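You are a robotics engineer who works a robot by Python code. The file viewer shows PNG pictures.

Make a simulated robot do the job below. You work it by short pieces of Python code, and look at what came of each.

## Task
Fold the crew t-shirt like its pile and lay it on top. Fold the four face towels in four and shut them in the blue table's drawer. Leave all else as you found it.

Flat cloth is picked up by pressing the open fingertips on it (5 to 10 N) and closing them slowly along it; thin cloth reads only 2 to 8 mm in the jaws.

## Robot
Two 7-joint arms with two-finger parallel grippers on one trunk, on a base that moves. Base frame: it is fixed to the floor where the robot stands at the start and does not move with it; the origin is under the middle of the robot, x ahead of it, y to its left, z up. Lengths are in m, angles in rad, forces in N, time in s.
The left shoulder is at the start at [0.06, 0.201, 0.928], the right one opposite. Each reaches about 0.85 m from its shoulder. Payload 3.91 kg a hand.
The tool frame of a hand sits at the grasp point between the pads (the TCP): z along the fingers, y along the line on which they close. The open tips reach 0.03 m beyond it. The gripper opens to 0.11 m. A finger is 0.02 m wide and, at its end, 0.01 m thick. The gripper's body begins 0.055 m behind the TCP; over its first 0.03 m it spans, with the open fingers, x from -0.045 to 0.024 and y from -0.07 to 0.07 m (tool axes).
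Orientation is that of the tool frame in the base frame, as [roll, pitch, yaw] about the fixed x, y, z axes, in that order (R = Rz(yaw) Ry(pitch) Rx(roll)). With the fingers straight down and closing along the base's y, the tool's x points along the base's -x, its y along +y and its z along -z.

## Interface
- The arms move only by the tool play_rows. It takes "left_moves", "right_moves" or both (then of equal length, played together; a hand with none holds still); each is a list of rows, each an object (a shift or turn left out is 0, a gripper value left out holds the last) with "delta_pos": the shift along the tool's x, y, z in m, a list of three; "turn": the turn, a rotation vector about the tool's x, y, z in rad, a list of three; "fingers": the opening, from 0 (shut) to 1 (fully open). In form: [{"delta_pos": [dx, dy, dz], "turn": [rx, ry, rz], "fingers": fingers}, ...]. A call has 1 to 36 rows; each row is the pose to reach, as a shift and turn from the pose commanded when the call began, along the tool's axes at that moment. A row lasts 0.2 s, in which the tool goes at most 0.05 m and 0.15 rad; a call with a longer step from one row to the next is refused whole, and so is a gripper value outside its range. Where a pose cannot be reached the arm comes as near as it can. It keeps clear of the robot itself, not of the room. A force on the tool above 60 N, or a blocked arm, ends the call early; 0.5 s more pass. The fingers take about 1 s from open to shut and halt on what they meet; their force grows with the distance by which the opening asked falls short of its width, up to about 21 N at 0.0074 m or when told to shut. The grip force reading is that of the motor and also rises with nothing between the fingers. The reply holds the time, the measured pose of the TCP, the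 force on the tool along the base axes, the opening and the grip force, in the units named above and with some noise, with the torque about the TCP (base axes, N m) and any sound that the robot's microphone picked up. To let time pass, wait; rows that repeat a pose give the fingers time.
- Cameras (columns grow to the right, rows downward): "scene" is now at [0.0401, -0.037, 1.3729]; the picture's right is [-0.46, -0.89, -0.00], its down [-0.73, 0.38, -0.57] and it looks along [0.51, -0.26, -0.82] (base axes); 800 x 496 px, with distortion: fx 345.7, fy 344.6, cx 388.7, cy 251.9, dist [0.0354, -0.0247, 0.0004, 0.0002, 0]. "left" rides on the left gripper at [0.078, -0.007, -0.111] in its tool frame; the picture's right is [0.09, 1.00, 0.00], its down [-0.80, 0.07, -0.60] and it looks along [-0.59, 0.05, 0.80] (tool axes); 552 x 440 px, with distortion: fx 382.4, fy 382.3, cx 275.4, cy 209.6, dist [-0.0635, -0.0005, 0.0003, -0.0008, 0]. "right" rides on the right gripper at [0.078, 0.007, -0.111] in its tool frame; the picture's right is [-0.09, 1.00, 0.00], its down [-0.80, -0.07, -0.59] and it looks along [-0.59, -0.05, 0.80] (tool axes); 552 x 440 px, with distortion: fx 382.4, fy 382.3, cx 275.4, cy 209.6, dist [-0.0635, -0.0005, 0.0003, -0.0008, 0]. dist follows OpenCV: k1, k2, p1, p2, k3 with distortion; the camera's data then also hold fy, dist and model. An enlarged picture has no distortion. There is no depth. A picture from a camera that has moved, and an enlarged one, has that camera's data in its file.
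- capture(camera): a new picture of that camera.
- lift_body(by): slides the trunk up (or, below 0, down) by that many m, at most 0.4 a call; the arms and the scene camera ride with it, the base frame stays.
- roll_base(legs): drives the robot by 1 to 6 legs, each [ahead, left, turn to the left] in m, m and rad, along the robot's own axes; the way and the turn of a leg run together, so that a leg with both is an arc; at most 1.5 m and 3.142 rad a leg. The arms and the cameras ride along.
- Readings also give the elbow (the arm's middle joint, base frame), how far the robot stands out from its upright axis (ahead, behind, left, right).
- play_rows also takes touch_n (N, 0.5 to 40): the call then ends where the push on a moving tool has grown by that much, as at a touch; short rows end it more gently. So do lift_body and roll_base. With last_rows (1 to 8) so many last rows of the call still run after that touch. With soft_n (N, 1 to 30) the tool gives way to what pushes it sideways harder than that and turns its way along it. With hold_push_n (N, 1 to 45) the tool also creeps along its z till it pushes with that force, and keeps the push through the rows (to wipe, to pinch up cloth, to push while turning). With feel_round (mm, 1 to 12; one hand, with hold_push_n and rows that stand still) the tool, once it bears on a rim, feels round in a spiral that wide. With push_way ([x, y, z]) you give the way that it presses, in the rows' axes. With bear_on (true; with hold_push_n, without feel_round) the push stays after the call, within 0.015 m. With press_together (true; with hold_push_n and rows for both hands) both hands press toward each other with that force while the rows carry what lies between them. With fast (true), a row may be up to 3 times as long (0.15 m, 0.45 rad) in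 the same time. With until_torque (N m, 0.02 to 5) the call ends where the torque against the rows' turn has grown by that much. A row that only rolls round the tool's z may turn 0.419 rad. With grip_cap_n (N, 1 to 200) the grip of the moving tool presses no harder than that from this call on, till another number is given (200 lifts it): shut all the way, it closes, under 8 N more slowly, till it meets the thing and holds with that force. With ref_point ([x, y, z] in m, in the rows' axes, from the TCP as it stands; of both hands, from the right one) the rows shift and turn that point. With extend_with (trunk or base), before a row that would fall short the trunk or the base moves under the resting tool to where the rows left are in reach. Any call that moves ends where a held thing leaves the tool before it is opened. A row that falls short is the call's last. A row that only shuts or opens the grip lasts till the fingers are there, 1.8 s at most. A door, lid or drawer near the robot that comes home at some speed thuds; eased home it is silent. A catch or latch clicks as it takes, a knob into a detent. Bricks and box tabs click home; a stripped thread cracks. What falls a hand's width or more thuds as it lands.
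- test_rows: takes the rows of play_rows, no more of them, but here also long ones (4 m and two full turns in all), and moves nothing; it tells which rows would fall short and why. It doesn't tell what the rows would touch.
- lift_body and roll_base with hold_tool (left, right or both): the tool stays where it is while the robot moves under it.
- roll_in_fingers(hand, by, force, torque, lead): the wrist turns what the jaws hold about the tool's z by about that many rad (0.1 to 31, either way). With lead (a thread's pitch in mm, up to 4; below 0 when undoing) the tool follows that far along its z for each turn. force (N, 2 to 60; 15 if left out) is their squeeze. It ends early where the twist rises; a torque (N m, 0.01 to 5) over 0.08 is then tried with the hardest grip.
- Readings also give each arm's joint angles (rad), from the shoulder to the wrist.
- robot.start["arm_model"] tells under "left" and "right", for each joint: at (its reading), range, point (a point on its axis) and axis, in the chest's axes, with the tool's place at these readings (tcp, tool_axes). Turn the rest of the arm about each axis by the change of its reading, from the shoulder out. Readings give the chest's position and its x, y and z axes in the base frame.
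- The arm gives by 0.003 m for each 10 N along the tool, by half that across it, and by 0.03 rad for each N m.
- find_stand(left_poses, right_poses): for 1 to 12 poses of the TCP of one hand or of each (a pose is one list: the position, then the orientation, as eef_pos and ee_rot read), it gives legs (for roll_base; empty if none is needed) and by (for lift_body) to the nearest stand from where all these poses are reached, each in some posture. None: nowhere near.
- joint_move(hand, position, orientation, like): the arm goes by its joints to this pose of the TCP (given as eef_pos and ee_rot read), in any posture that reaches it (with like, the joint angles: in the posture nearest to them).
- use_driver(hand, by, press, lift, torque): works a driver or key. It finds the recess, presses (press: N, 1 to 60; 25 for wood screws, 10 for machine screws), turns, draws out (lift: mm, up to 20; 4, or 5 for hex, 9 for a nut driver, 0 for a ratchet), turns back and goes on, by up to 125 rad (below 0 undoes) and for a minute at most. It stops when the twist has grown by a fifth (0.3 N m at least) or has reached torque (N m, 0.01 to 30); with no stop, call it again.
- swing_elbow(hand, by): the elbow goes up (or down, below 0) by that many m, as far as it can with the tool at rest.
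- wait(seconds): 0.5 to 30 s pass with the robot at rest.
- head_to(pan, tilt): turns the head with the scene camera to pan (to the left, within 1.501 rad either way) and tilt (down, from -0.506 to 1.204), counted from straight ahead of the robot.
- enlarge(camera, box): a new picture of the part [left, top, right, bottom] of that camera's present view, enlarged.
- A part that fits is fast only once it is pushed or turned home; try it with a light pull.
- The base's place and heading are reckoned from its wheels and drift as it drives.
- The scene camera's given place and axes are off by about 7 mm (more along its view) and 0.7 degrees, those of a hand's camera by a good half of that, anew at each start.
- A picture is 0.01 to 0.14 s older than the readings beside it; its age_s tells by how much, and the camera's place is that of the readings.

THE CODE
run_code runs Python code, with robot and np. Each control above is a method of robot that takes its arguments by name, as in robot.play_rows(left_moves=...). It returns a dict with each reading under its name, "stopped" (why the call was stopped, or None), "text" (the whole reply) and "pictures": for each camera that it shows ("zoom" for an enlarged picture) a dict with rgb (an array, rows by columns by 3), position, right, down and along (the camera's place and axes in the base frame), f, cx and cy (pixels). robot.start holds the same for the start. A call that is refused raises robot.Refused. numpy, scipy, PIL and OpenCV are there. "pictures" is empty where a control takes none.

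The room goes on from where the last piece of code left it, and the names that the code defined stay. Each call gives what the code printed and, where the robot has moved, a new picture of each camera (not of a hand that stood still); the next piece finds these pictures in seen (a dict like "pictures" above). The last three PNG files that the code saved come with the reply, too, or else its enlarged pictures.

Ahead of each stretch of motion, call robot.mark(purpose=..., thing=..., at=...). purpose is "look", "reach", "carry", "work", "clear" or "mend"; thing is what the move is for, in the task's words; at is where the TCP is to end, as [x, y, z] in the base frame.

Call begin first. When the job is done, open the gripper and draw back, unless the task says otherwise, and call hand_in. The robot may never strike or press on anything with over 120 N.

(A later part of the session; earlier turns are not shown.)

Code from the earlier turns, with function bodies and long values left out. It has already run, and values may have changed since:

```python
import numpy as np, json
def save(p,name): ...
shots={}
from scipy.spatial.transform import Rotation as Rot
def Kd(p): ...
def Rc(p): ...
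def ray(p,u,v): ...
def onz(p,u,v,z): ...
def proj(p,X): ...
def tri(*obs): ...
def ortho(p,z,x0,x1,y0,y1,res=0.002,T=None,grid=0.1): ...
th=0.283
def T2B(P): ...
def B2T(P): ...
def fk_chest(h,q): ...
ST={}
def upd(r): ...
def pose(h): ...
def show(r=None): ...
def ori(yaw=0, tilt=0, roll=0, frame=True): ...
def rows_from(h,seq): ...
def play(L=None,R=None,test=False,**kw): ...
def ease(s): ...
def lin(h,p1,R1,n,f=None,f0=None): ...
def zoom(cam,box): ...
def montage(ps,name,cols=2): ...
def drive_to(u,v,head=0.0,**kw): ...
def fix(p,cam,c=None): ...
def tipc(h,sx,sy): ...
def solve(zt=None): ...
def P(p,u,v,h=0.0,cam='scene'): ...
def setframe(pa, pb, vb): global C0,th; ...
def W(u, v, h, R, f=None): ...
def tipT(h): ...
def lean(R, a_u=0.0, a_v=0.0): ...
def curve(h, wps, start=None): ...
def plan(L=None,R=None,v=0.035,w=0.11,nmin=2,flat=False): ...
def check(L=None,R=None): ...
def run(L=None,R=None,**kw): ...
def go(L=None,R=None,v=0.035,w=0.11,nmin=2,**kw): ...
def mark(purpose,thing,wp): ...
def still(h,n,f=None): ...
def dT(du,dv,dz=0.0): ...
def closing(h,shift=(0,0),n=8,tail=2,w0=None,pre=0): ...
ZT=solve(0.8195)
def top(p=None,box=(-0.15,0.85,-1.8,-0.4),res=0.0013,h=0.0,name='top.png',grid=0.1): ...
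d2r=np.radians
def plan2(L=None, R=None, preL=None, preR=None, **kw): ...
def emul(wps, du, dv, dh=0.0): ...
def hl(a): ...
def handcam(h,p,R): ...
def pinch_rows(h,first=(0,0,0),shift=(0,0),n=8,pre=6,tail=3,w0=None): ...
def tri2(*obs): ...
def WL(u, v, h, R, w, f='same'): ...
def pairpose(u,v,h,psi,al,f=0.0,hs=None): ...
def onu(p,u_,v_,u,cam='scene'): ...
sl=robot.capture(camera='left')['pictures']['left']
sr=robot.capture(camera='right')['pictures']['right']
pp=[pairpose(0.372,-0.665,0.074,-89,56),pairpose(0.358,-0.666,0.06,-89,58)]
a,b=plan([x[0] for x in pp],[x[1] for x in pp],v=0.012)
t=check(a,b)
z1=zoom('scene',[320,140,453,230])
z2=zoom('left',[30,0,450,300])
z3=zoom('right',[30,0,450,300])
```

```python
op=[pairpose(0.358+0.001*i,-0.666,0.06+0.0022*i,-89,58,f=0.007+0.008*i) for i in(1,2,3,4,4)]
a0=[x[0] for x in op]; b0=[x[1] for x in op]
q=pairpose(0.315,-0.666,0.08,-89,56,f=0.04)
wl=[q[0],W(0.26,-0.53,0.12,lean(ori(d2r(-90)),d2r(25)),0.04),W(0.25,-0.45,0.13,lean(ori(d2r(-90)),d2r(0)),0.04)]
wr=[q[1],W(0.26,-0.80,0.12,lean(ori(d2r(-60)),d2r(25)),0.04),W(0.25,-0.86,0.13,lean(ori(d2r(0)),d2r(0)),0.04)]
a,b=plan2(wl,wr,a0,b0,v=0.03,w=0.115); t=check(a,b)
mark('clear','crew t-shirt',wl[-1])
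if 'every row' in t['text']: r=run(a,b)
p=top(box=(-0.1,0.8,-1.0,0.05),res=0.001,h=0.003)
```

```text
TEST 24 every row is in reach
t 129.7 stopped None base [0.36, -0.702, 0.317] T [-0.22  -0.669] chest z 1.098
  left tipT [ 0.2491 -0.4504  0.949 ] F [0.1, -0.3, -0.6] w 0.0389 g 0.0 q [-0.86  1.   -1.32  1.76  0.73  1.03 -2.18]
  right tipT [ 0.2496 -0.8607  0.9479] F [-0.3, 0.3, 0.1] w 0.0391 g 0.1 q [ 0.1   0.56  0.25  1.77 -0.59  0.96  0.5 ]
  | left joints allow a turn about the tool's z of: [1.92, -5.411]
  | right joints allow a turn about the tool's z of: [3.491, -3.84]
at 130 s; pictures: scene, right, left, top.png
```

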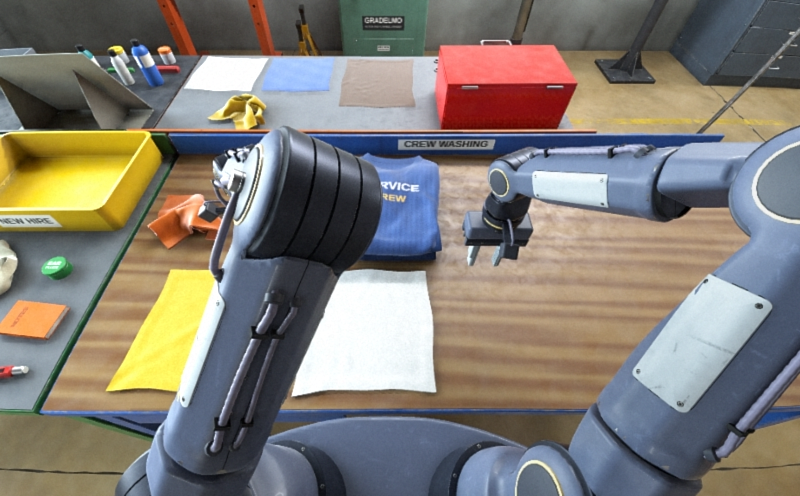

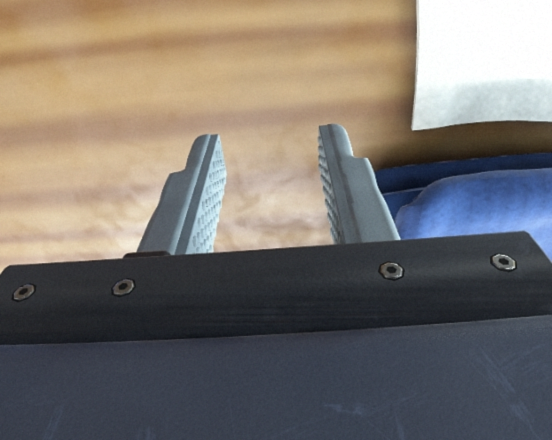

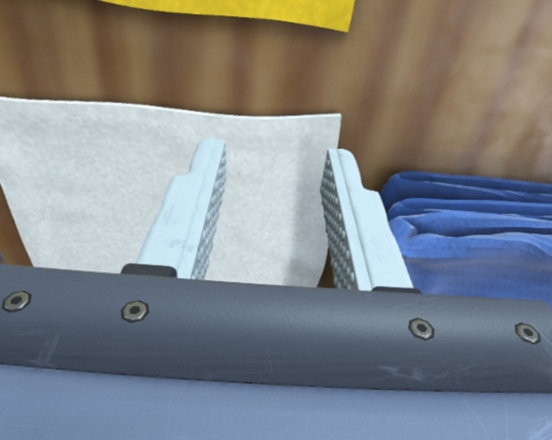

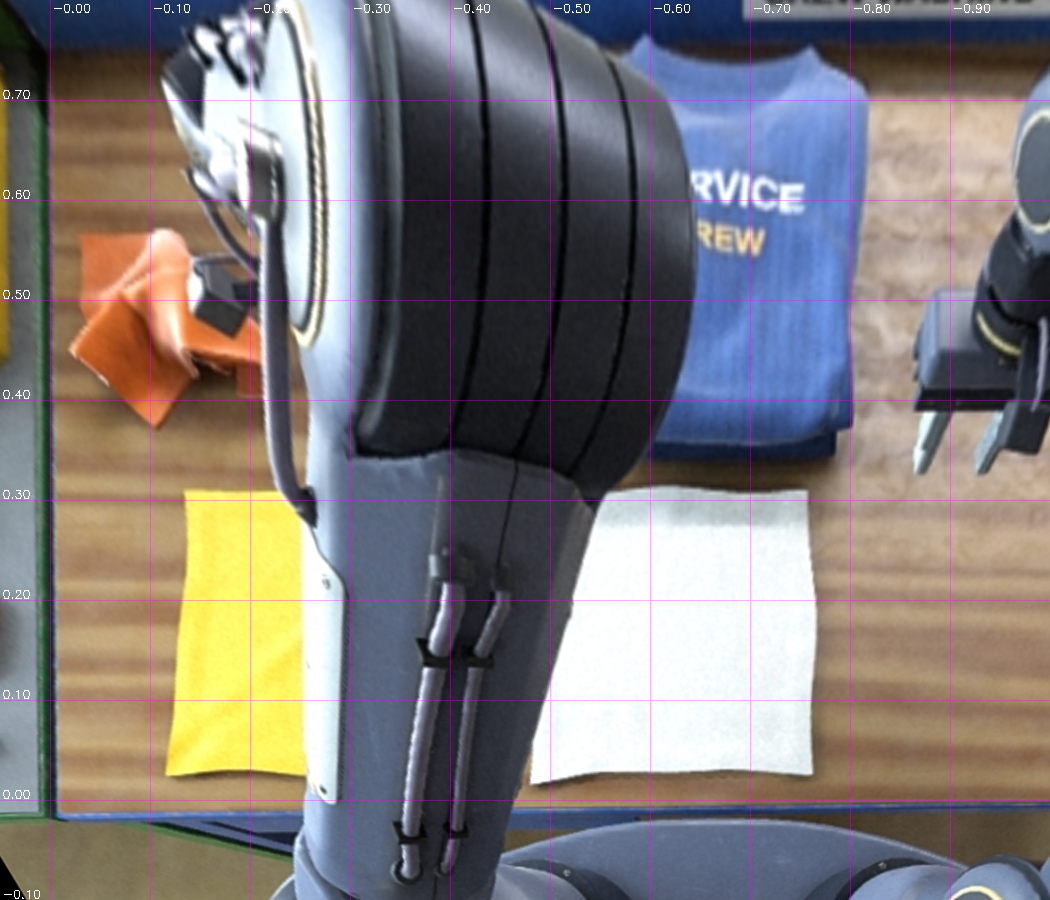

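```python
RLy=ori(d2r(-90)); RRy=ori(d2r(90))
wl=W(0.275,-0.495,0.07,RLy)
mark('reach','white face towel',wl)
r=drive_to(-0.32,-0.63,head=ST['robot x, y, heading'][2]-th); show(r)
def jmove(h,wp,like):
    r=upd(robot.joint_move(hand=h,position=[float(x) for x in wp[0]],orientation=[float(x) for x in wp[1].as_euler('xyz')],like=like)); show(r); return r
r=jmove('left',wl,[0.1,0.8,0.3,1.3,-0.5,1.1,-1.6])
p=top(box=(-0.1,0.8,-1.0,0.05),res=0.001,h=0.003)
```

```text
legs [[-0.1    0.039  0.   ]]
t 131.4 stopped None base [0.2502, -0.6949, 0.317] T [-0.322 -0.628] chest z 1.098
  left tipT [ 0.1481 -0.4113  0.9491] F [0.0, -0.4, -0.5] w 0.0389 g 0.1 q [-0.86  1.   -1.32  1.76  0.73  1.03 -2.19]
  right tipT [ 0.1492 -0.8216  0.9479] F [-0.2, 0.0, 0.1] w 0.0391 g 0.1 q [ 0.09  0.56  0.25  1.76 -0.6   0.96  0.5 ]
t 134.2 stopped None base [0.2502, -0.6949, 0.317] T [-0.322 -0.628] chest z 1.098
  left tipT [ 0.2751 -0.4953  0.8888] F [0.3, -0.3, -0.3] w 0.0389 g 0.1 q [-0.17  1.   -0.06  1.2  -0.35  1.02 -1.24]
  right tipT [ 0.149  -0.8214  0.9479] F [-0.1, 0.0, 0.1] w 0.0391 g 0.1 q [ 0.09  0.56  0.25  1.76 -0.6   0.96  0.5 ]
at 134 s; pictures: scene, right, left, top.png
```

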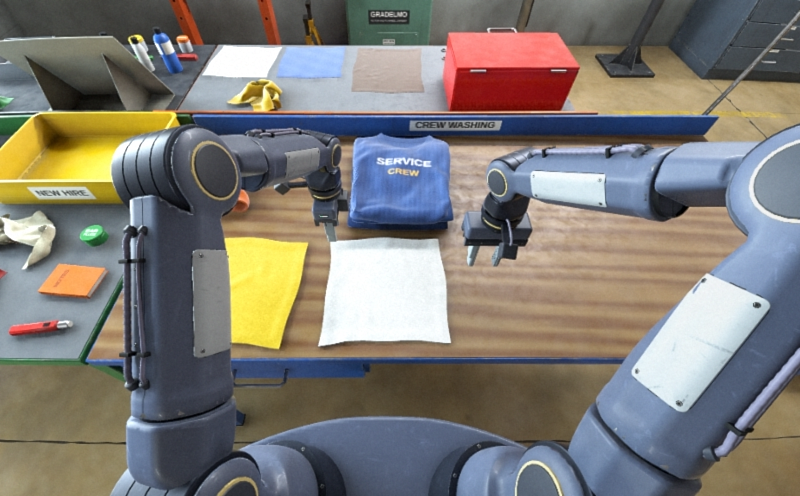

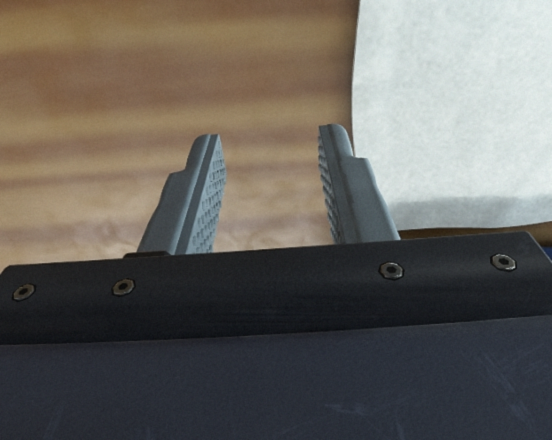

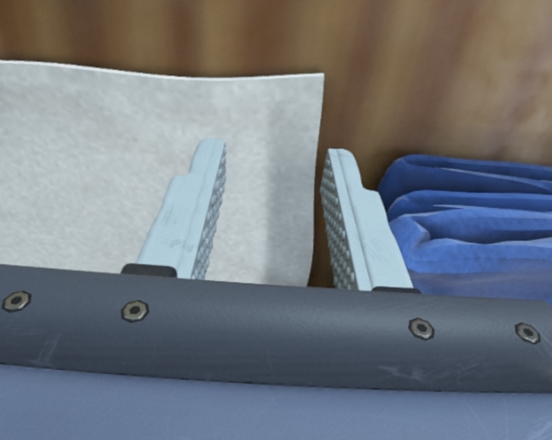

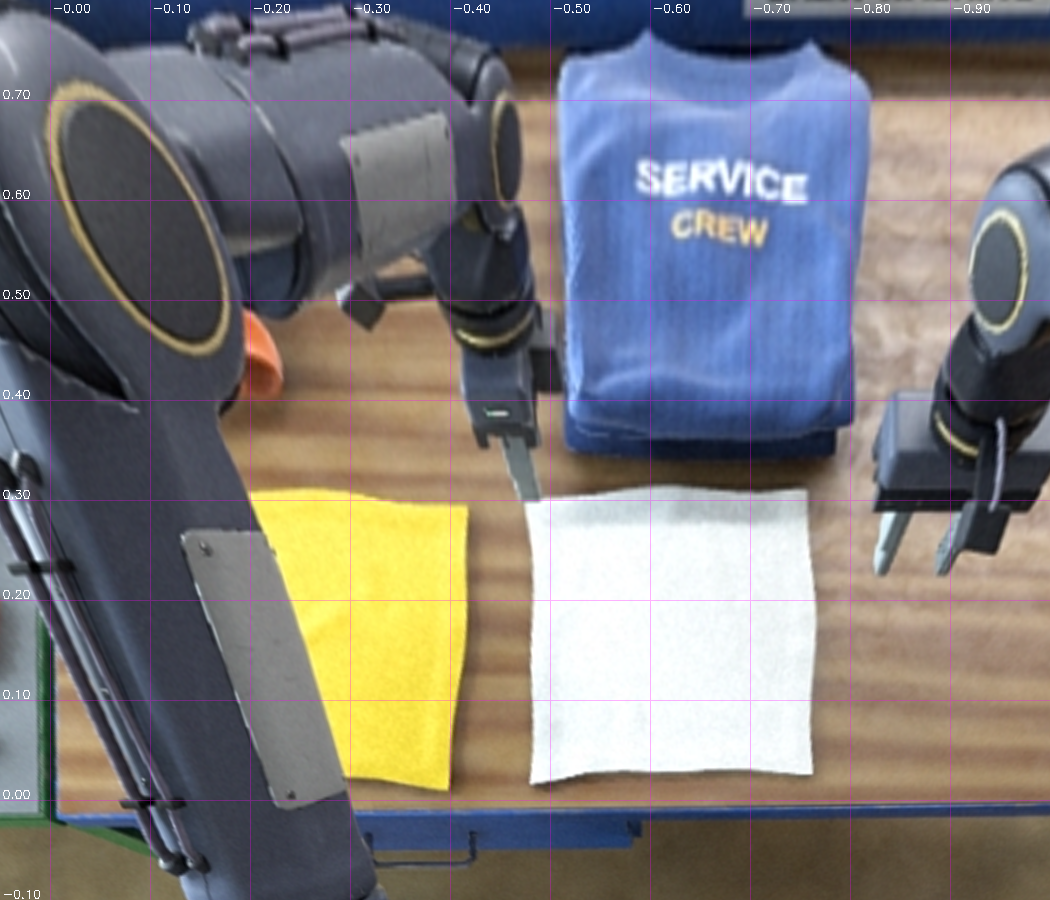

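```python
montage([zoom('scene',[335,125,475,240]),zoom('left',[330,110,552,290])],'m.png')
print(P(seen['left'],324,73,0.004,'left'),P(seen['left'],314,280,0.004,'left'))
RLy=ori(d2r(-88)); RRy=ori(d2r(92))
wl=[W(0.276,-0.495,0.045,RLy,0.036),W(0.277,-0.495,0.012,RLy,0.036)]
wr=[W(0.27,-0.745,0.06,ori(d2r(80)),0.036),W(0.286,-0.736,0.012,RRy,0.036)]
a,b=plan(wl,wr,v=0.03,w=0.12); t=check(a,b)
mark('reach','white face towel',wl[-1])
if 'every row' in t['text']: r=run(a,b)
```

```text
[ 0.29821821 -0.47570184  0.8230783 ] [ 0.31596163 -0.62820098  0.8230783 ]
TEST 15 every row is in reach
t 137.6 stopped None base [0.2502, -0.6949, 0.317] T [-0.322 -0.628] chest z 1.0979
  left tipT [ 0.2766 -0.4947  0.8308] F [-0.3, -0.4, 0.0] w 0.0357 g 0.0 q [-0.14  1.1  -0.08  1.19 -0.35  0.92 -1.21]
  right tipT [ 0.2858 -0.736   0.8312] F [-0.3, 0.0, 0.4] w 0.0359 g 0.0 q [ 0.09  1.19  0.47  1.13 -0.9   1.11 -0.98]
  | left joints allow a turn about the tool's z of: [2.094, -4.887]
  | right joints allow a turn about the tool's z of: [4.887, -2.094]
at 138 s; pictures: scene, right, left, m.png
```

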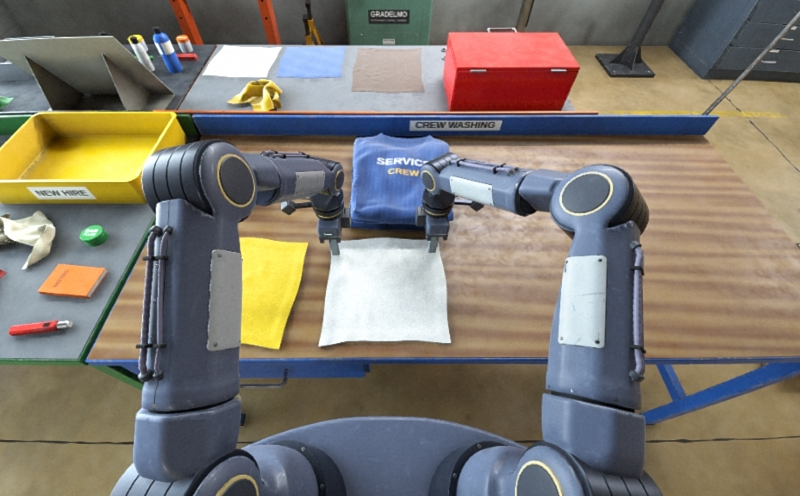

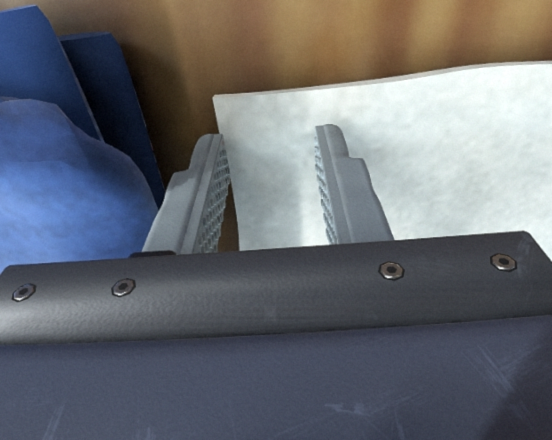

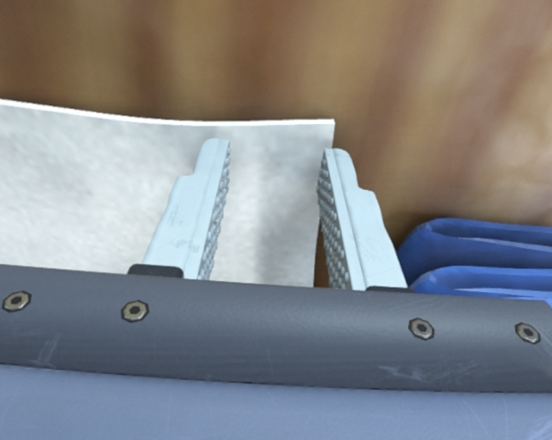

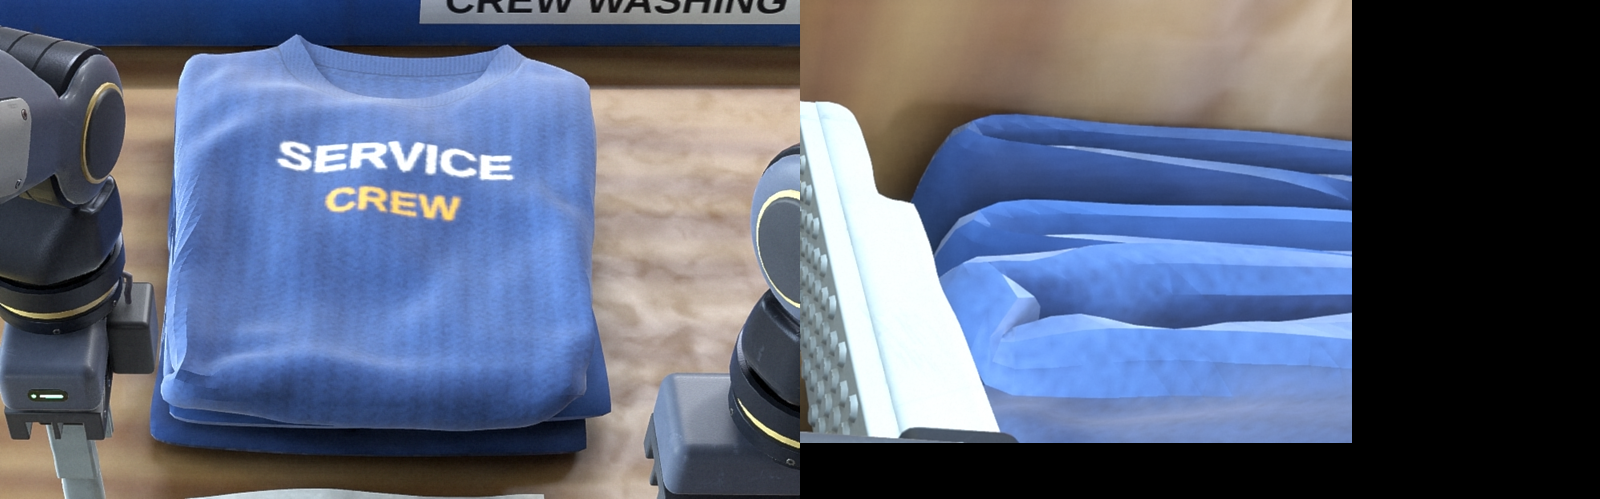

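```python
mark('work','white face towel',W(0.05,-0.5,0.02,RLy))
r=run(pinch_rows('left',(-0.002,0,-0.003),(-0.012,0),n=7,pre=6),pinch_rows('right',(-0.004,0,-0.003),(-0.012,0),n=7,pre=6),hold_push_n=7)
```

```text
t 140.9 stopped None base [0.2502, -0.6949, 0.317] T [-0.322 -0.628] chest z 1.0979
  left tipT [ 0.2651 -0.4953  0.8236] F [2.0, -0.9, 7.2] w 0.0061 g 4.1 q [-0.14  1.09 -0.08  1.26 -0.36  0.86 -1.2 ]
  right tipT [ 0.2712 -0.7354  0.8231] F [0.8, 1.0, 6.5] w 0.0063 g 5.3 q [ 0.1   1.17  0.45  1.21 -0.91  1.06 -0.94]
  | left joints allow a turn about the tool's z of: [2.094, -4.887]
  | right joints allow a turn about the tool's z of: [4.887, -2.094]
at 141 s; pictures: scene, right, left
```

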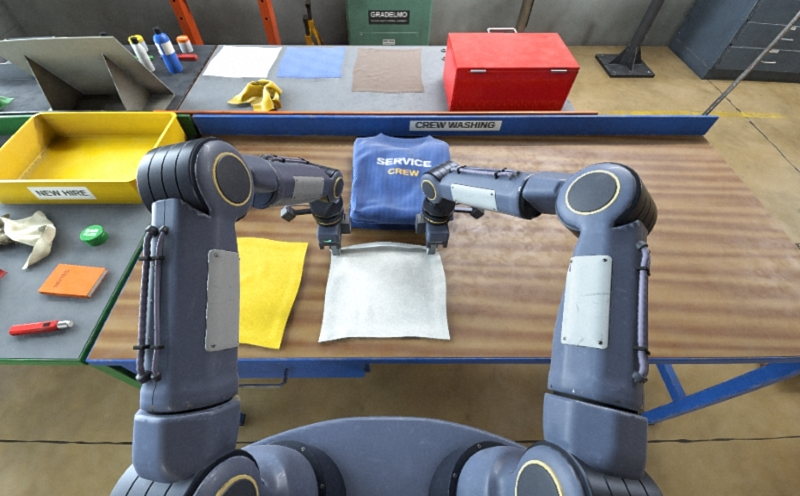

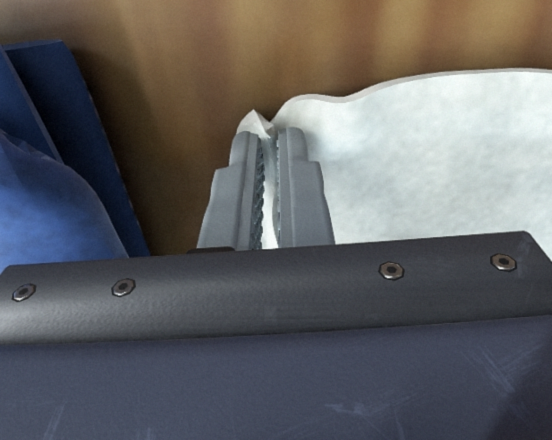

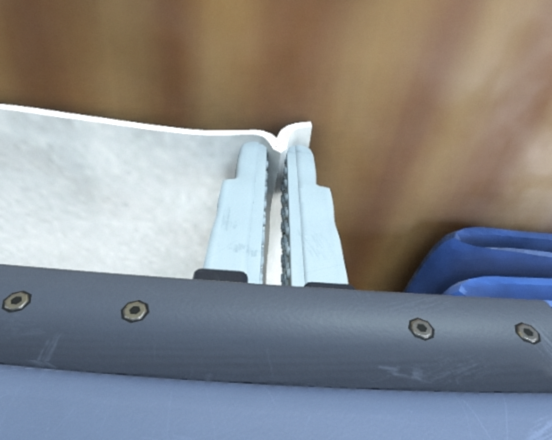

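```python
def LY(h,a,yaw=0): return lean(ori(d2r((-90 if h=='left' else 90)+yaw)),d2r(a))
wl=[W(0.252,-0.495,0.028,LY('left',4,2),0),W(0.205,-0.496,0.068,LY('left',15,2),0),W(0.145,-0.498,0.07,LY('left',28,2),0),W(0.095,-0.499,0.038,LY('left',38,2),0)]
wr=[W(0.260,-0.736,0.028,LY('right',4,2),0),W(0.214,-0.737,0.068,LY('right',15,2),0),W(0.155,-0.739,0.07,LY('right',28,2),0),W(0.105,-0.740,0.038,LY('right',38,2),0)]
a,b=plan(wl,wr,v=0.022); t=check(a,b)
if 'every row' in t['text']: r=run(a,b)
p=top(box=(-0.1,0.45,-0.9,-0.3),res=0.0007,h=0.003)
```

```text
TEST 12 every row is in reach
t 143.8 stopped None base [0.2502, -0.6949, 0.317] T [-0.322 -0.628] chest z 1.0982
  left tipT [ 0.0929 -0.4999  0.8549] F [0.7, -1.6, -1.2] w 0.0044 g 17.5 q [-1.09  1.2  -0.92  2.43 -0.27 -0.64 -0.63]
  right tipT [ 0.1034 -0.741   0.8557] F [-0.7, 1.8, 0.2] w 0.004 g 21.3 q [-0.05  0.85  0.26  2.38 -2.39  0.91  0.85]
  | left joints allow a turn about the tool's z of: [1.222, -6.283]
  | right joints allow a turn about the tool's z of: [3.491, -2.269]
at 144 s; pictures: scene, right, left, top.png
```

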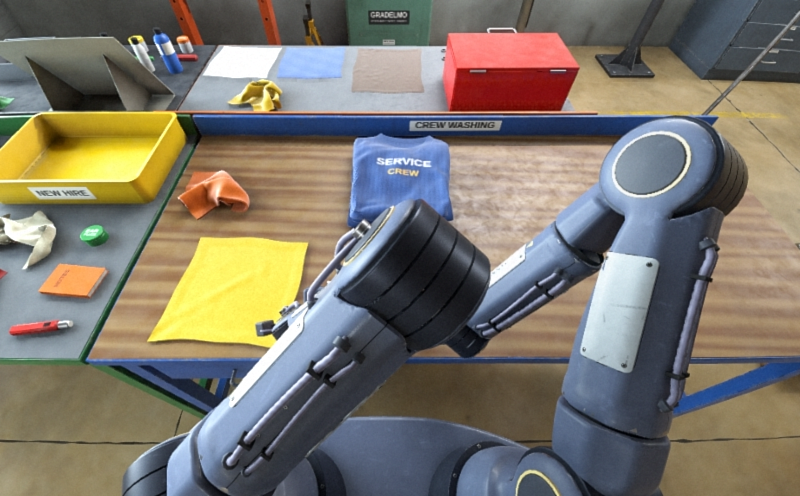

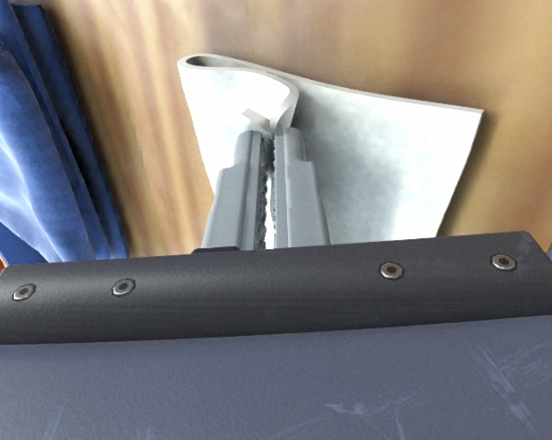

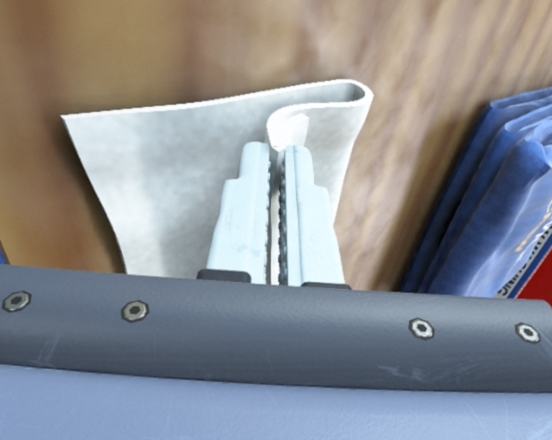

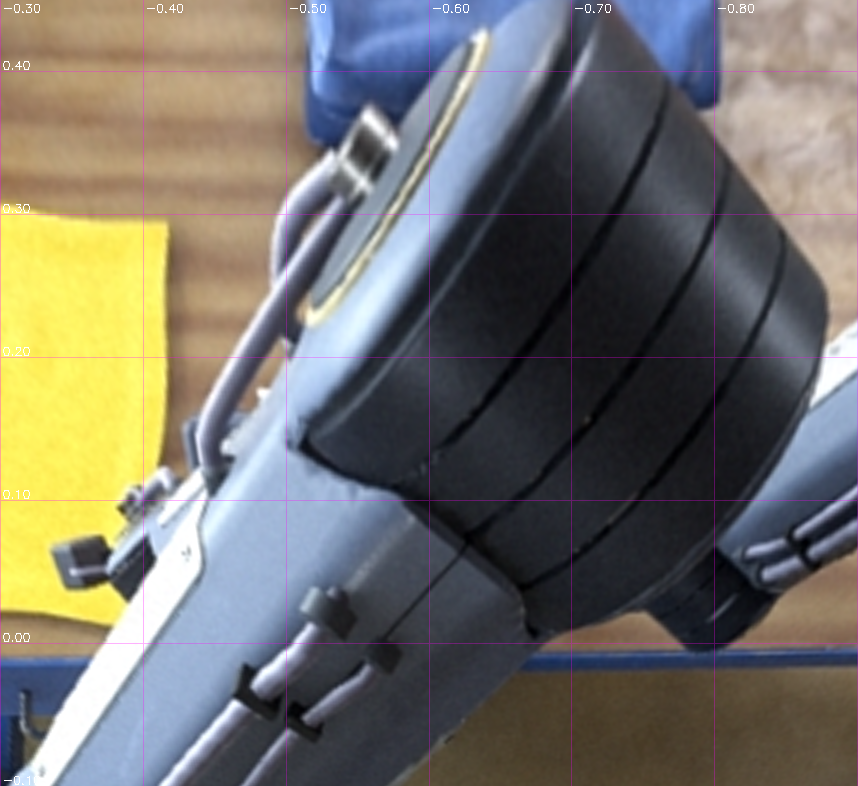

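```python
print('NL',P(seen['left'],61,115,0.004,'left'),'foldL',P(seen['left'],374,95,0.012,'left'))
print('NR',P(seen['right'],484,111,0.004,'right'),'foldR',P(seen['right'],177,63,0.012,'right'))
def onv(p,u_,v_,v,cam):
    o,w=ray(fix(p,cam),u_,v_); o=B2T(o)[0]; w=B2T(T2B([0,0,0])[0]+w)[0]; X=o+w*(v-o[1])/w[1]; X[2]-=ZT; return X
print([np.round(onv(seen['left'],*q,-0.479,'left')[[0,2]],3) for q in[(61,115),(200,104),(345,80),(374,95),(350,105),(300,105),(272,115),(268,135),(277,150),(290,125),(305,115)]])
montage([zoom('left',[220,60,400,190]),zoom('right',[160,40,340,170])],'m.png')
```

```text
NL [ 0.02421048 -0.48019825  0.8230783 ] foldL [ 0.17827331 -0.48886921  0.8310783 ]
NR [ 0.03301906 -0.76272146  0.8230783 ] foldR [ 0.1842752  -0.76087606  0.8310783 ]
[array([0.024, 0.007]), array([0.07 , 0.015]), array([0.154, 0.01 ]), array([0.152, 0.031]), array([0.129, 0.037]), array([0.107, 0.029]), array([0.09 , 0.033]), array([0.078, 0.047]), array([0.075, 0.057]), array([0.091, 0.043]), array([0.102, 0.038])]
at 144 s; pictures: m.png
```

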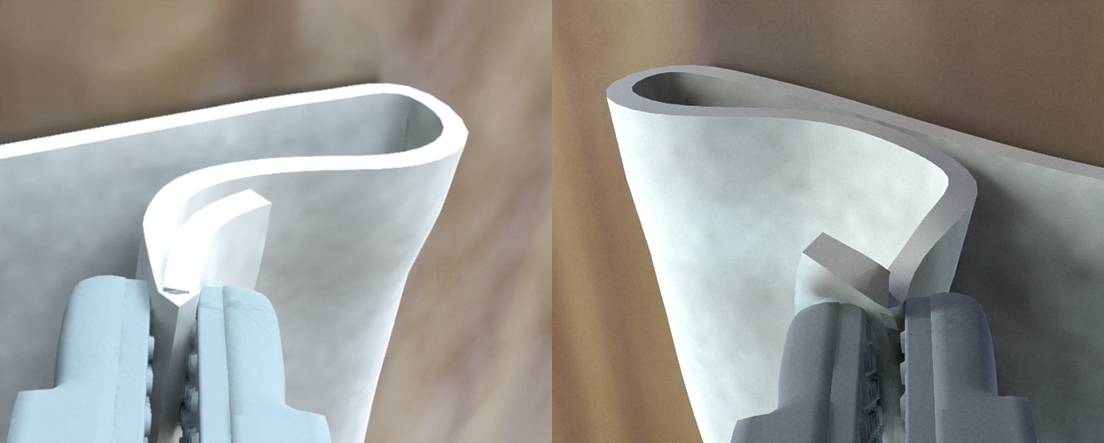

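```python
wl=[W(0.073,-0.4995,0.028,LY('left',36,2),0),W(0.059,-0.5,0.02,LY('left',35,2),0)]
wr=[W(0.083,-0.7405,0.028,LY('right',36,2),0),W(0.069,-0.741,0.02,LY('right',35,2),0)]
a,b=plan(wl,wr,v=0.012); t=check(a,b)
if 'every row' in t['text']: r=run(a,b)
```

```text
TEST 5 every row is in reach
t 145.3 stopped None base [0.2502, -0.6949, 0.317] T [-0.322 -0.628] chest z 1.0982
  left tipT [ 0.0593 -0.4995  0.839 ] F [0.7, -1.5, -1.1] w 0.0042 g 20.3 q [-1.1   1.25 -0.87  2.5  -0.22 -0.7  -0.62]
  right tipT [ 0.0698 -0.7411  0.8384] F [-0.7, 2.1, 0.5] w 0.004 g 20.5 q [-0.04  0.92  0.27  2.45 -2.42  0.99  0.93]
  | left joints allow a turn about the tool's z of: [1.047, -6.283]
  | right joints allow a turn about the tool's z of: [3.316, -1.92]
at 145 s; pictures: scene, right, left
```

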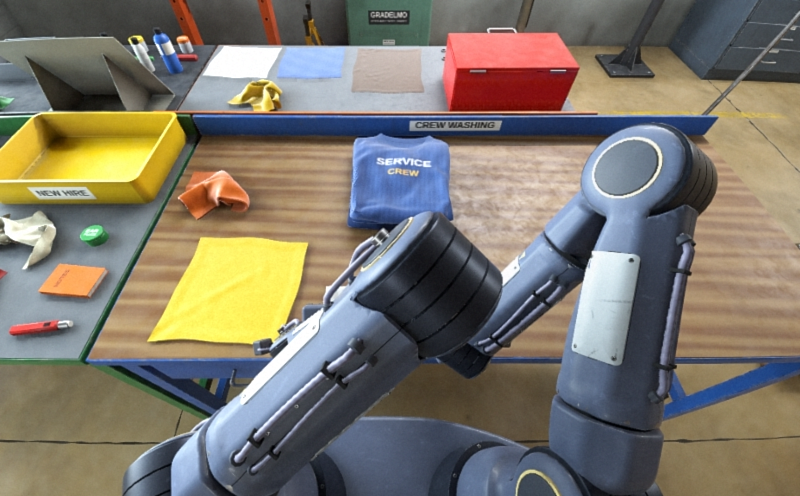

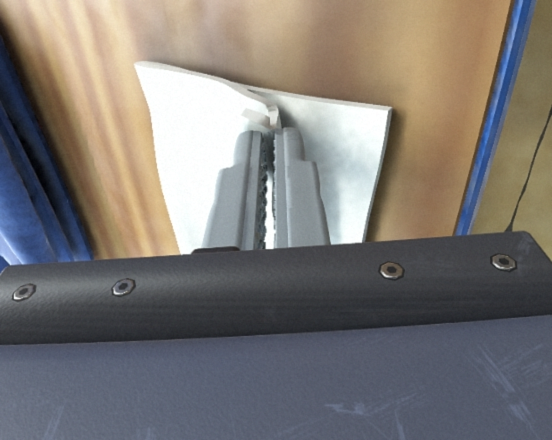

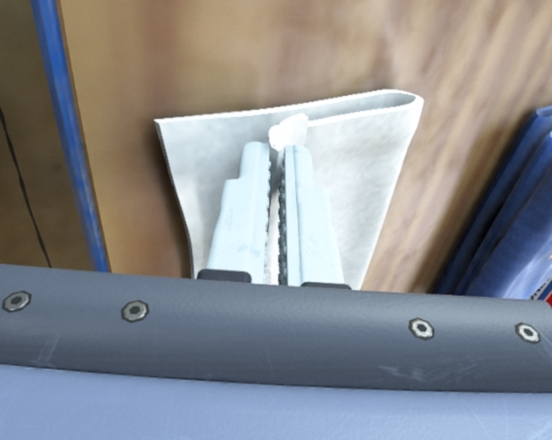

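```python
print('NL',P(seen['left'],155,119,0.004,'left'),'foldL',P(seen['left'],423,99,0.010,'left'))
print('NR',P(seen['right'],392,106,0.004,'right'),'foldR',P(seen['right'],135,64,0.010,'right'))
```

```text
NL [ 0.01683367 -0.47982504  0.8230783 ] foldL [ 0.16389232 -0.48608275  0.8290783 ]
NR [ 0.02592213 -0.76381034  0.8230783 ] foldR [ 0.15996621 -0.76491304  0.8290783 ]
at 145 s; pictures: none, as the robot has not moved
```

```python
a0=[W(0.055,-0.5,0.02,LY('left',35,2),0),W(0.051,-0.5,0.02,LY('left',35,2),0)]+[W(0.051-0.003*i,-0.5,0.02+0.0012*i,LY('left',35-2*i,2),0.004+0.008*i) for i in(1,2,3,4)]
b0=[W(0.069,-0.741,0.02,LY('right',35,2),0)]*2+[W(0.069-0.003*i,-0.741,0.02+0.0012*i,LY('right',35-2*i,2),0.004+0.008*i) for i in(1,2,3,4)]
wl=[W(0.0,-0.5,0.024,LY('left',10,2),0.036),W(0.0,-0.49,0.06,LY('left',4,10),0.04),W(0.06,-0.42,0.11,ori(d2r(-40)),0.04)]
wr=[W(0.012,-0.741,0.024,LY('right',10,2),0.036),W(0.012,-0.75,0.06,LY('right',4,-10),0.04),W(0.07,-0.80,0.11,ori(d2r(40)),0.04)]
a,b=plan2(wl,wr,a0,b0,v=0.025,w=0.115); t=check(a,b)
mark('clear','white face towel',wr[-1])
if 'every row' in t['text']: r=run(a,b)
p=top(box=(-0.1,0.45,-0.9,-0.3),res=0.0007,h=0.006)
```

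```text
TEST 18 every row is in reach
t 149.5 stopped None base [0.2502, -0.6949, 0.317] T [-0.322 -0.628] chest z 1.0982
  left tipT [ 0.0603 -0.4186  0.929 ] F [0.1, -0.6, -0.2] w 0.0403 g 0.0 q [-0.4   0.42 -0.43  2.09 -0.29  0.68 -0.47]
  right tipT [ 0.0694 -0.7997  0.9295] F [-0.3, 0.0, 0.3] w 0.0395 g 0.1 q [ 0.09  0.46  0.3   2.07 -0.68  0.82  0.  ]
  | left joints allow a turn about the tool's z of: [2.967, -4.712]
  | right joints allow a turn about the tool's z of: [4.538, -3.316]
at 149 s; pictures: scene, right, left, top.png
```

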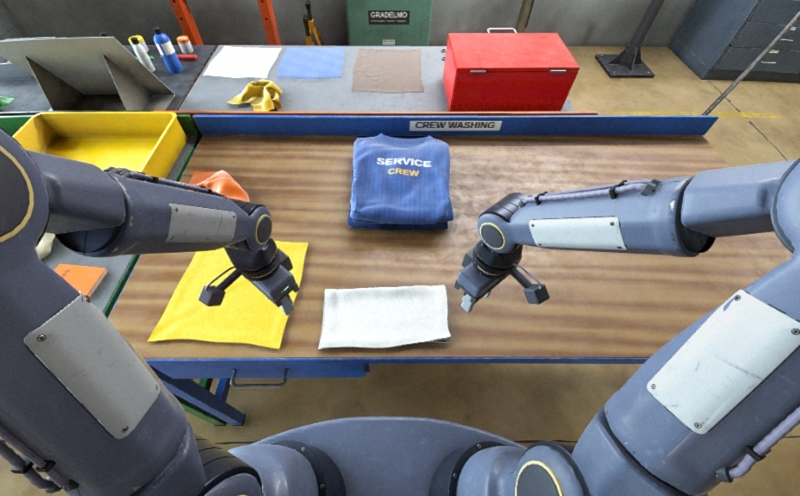

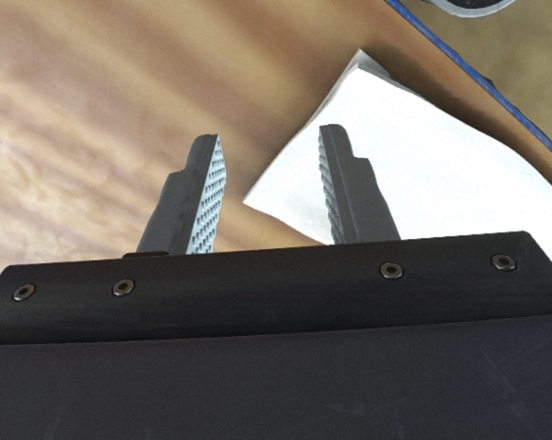

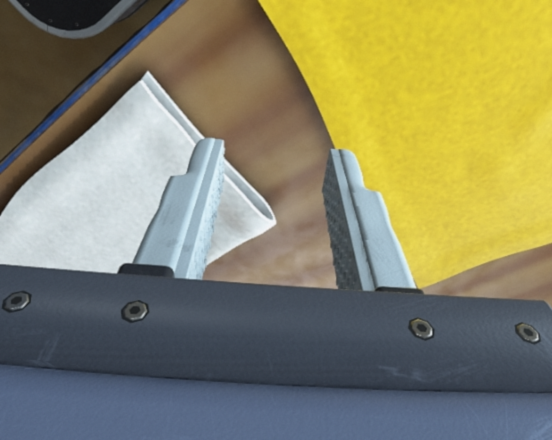

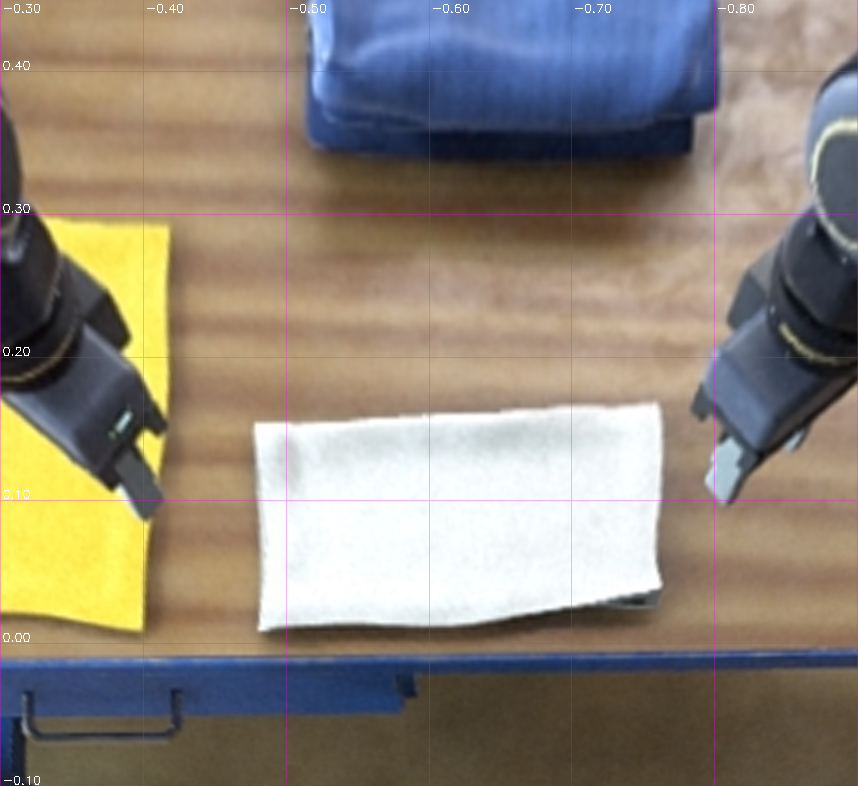

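```python
R2=ori(d2r(3))
wl=[W(0.11,-0.32,0.12,ori(d2r(-65)),0.036),W(0.15,-0.24,0.12,ori(d2r(-85)),0.036)]
wr=[W(0.095,-0.745,0.055,ori(d2r(12)),0.042),W(0.098,-0.736,0.017,R2,0.042)]
a,b=plan(wl,wr,v=0.03,w=0.115); t=check(a,b)
mark('reach','white face towel',wr[-1])
if 'every row' in t['text']: r=run(a,b)
```

```text
TEST 9 every row is in reach
t 152.3 stopped None base [0.2502, -0.6949, 0.317] T [-0.322 -0.628] chest z 1.0982
  left tipT [ 0.1495 -0.2415  0.9388] F [-0.4, -0.3, -0.2] w 0.0374 g 0.1 q [ 0.19  0.52 -0.22  1.59 -0.27  0.93 -1.71]
  right tipT [ 0.0987 -0.7359  0.8363] F [-0.3, 0.0, 0.2] w 0.0424 g 0.1 q [-0.18  0.81  0.04  1.94 -0.72  0.59  0.81]
  | left joints allow a turn about the tool's z of: [1.571, -5.585]
  | right joints allow a turn about the tool's z of: [3.665, -4.189]
at 152 s; pictures: scene, right, left
```

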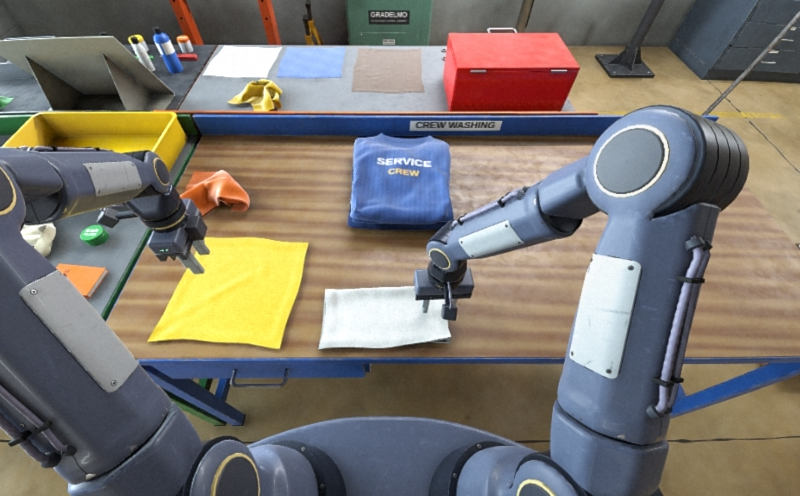

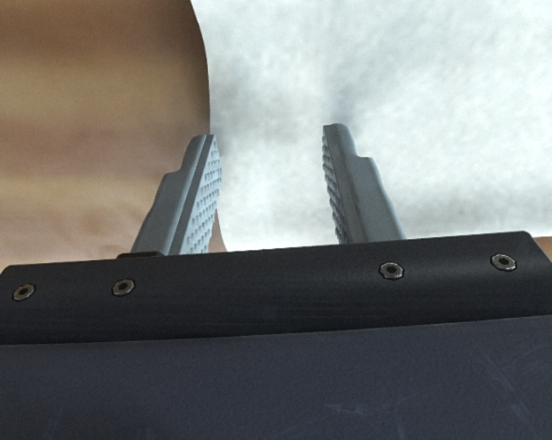

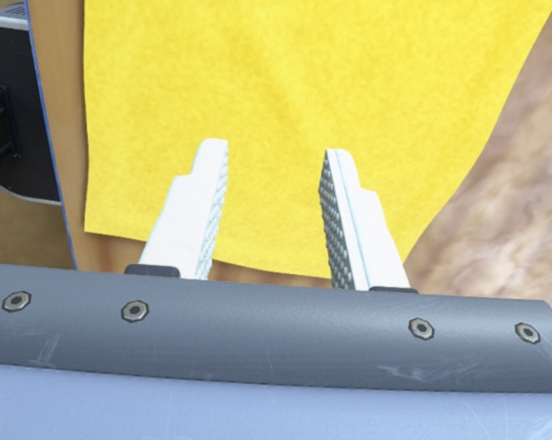

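```python
mark('work','white face towel',W(0.085,-0.52,0.028,R2))
r=run(None,pinch_rows('right',(0,0.004,-0.004),(0,0.016),n=8,pre=6),hold_push_n=7)
print(ST['right_width'])
def LV(a,yaw=3): return Rot.from_euler('z',d2r(yaw))*lean(ori(0),0,d2r(a))
if ST['right_width']>0.007:
    wr=[W(0.097,-0.703,0.032,LV(-4),0),W(0.095,-0.655,0.072,LV(-15),0),W(0.092,-0.595,0.076,LV(-27),0),W(0.089,-0.545,0.048,LV(-36),0)]
    a,b=plan(None,wr,v=0.022); t=check(a,b)
    if 'every row' in t['text']: r=run(a,b)
p=top(box=(-0.1,0.45,-0.9,-0.3),res=0.0007,h=0.006)
```

```text
t 155.9 stopped None base [0.2502, -0.6949, 0.317] T [-0.322 -0.628] chest z 1.0982
  left tipT [ 0.1494 -0.2414  0.9389] F [-0.4, -0.3, -0.5] w 0.0374 g 0.0 q [ 0.19  0.52 -0.22  1.59 -0.27  0.93 -1.71]
  right tipT [ 0.0989 -0.7164  0.8274] F [0.5, -1.7, 6.7] w 0.0088 g 18.3 q [-0.24  0.86  0.03  1.92 -0.72  0.57  0.86]
  | right joints allow a turn about the tool's z of: [3.665, -4.189]
0.0088
TEST 12 every row is in reach
t 158.7 stopped None base [0.2502, -0.6949, 0.317] T [-0.322 -0.628] chest z 1.0982
  left tipT [ 0.1496 -0.2411  0.9388] F [-0.1, -0.3, -0.5] w 0.0374 g 0.0 q [ 0.19  0.52 -0.22  1.59 -0.27  0.93 -1.71]
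  right tipT [ 0.0883 -0.5446  0.8636] F [0.2, 0.3, 0.1] w 0.0078 g 21.5 q [-0.85  1.36 -0.01  1.17 -0.6   1.45  1.14]
  | right joints allow a turn about the tool's z of: [2.443, -4.363]
at 159 s; pictures: scene, right, top.png
```

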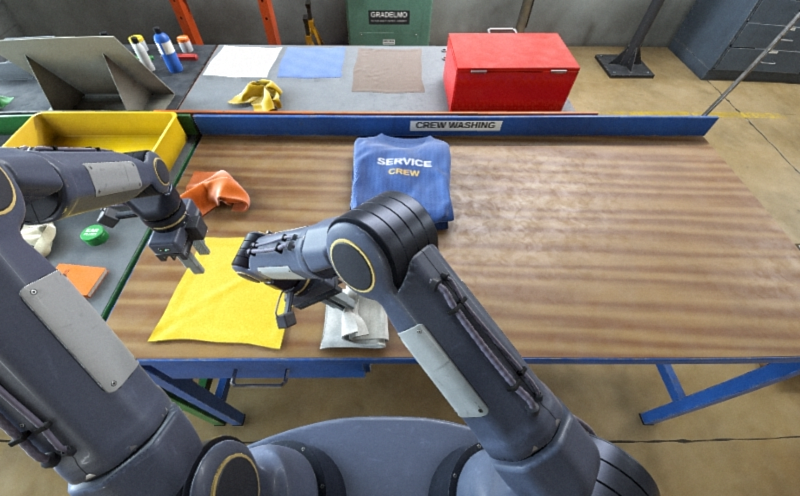

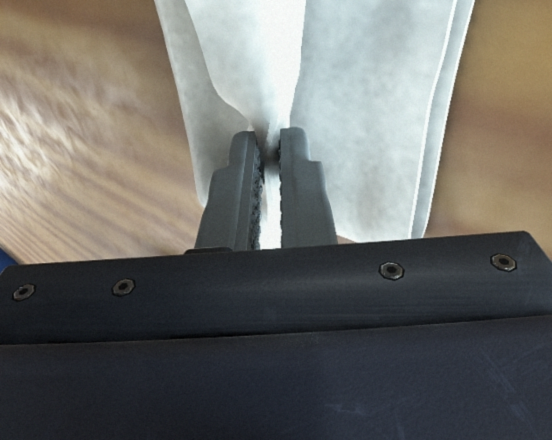

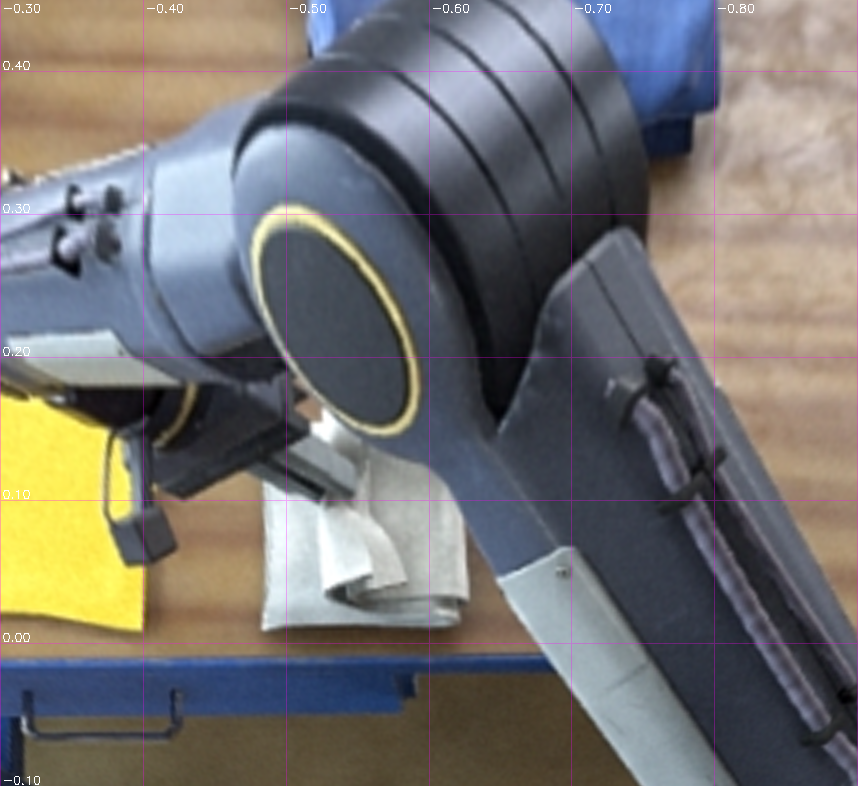

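```python
_,b0=plan(None,[W(0.087,-0.52,0.028,LV(-38),0)],v=0.012)
b0+=[W(0.087,-0.52+0.003*i,0.028+0.0012*i,LV(-38+2*i),0.008+0.008*i) for i in(1,2,3,4)]
wr=[W(0.085,-0.462,0.031,LV(-14),0.04),W(0.09,-0.45,0.07,LV(-6,15),0.036),W(0.16,-0.53,0.12,ori(d2r(60)),0.036)]
a,b=plan2(None,wr,None,b0,v=0.025,w=0.115); t=check(a,b)
mark('clear','white face towel',wr[-1])
if 'every row' in t['text']: r=run(a,b)
p=top(box=(-0.1,0.45,-0.7,-0.05),res=0.0007,h=0.006)
```

```text
TEST 21 every row is in reach
t 163.5 stopped None base [0.2502, -0.6949, 0.317] T [-0.322 -0.628] chest z 1.0979
  left tipT [ 0.1494 -0.2409  0.9387] F [-0.2, -0.4, -0.4] w 0.0374 g 0.0 q [ 0.19  0.52 -0.22  1.59 -0.27  0.93 -1.71]
  right tipT [ 0.1603 -0.5301  0.9398] F [-0.3, -0.1, -0.1] w 0.0359 g 0.0 q [-0.4   1.05  0.41  1.3  -0.7   1.18 -0.01]
  | right joints allow a turn about the tool's z of: [4.014, -3.142]
at 163 s; pictures: scene, right, top.png
```

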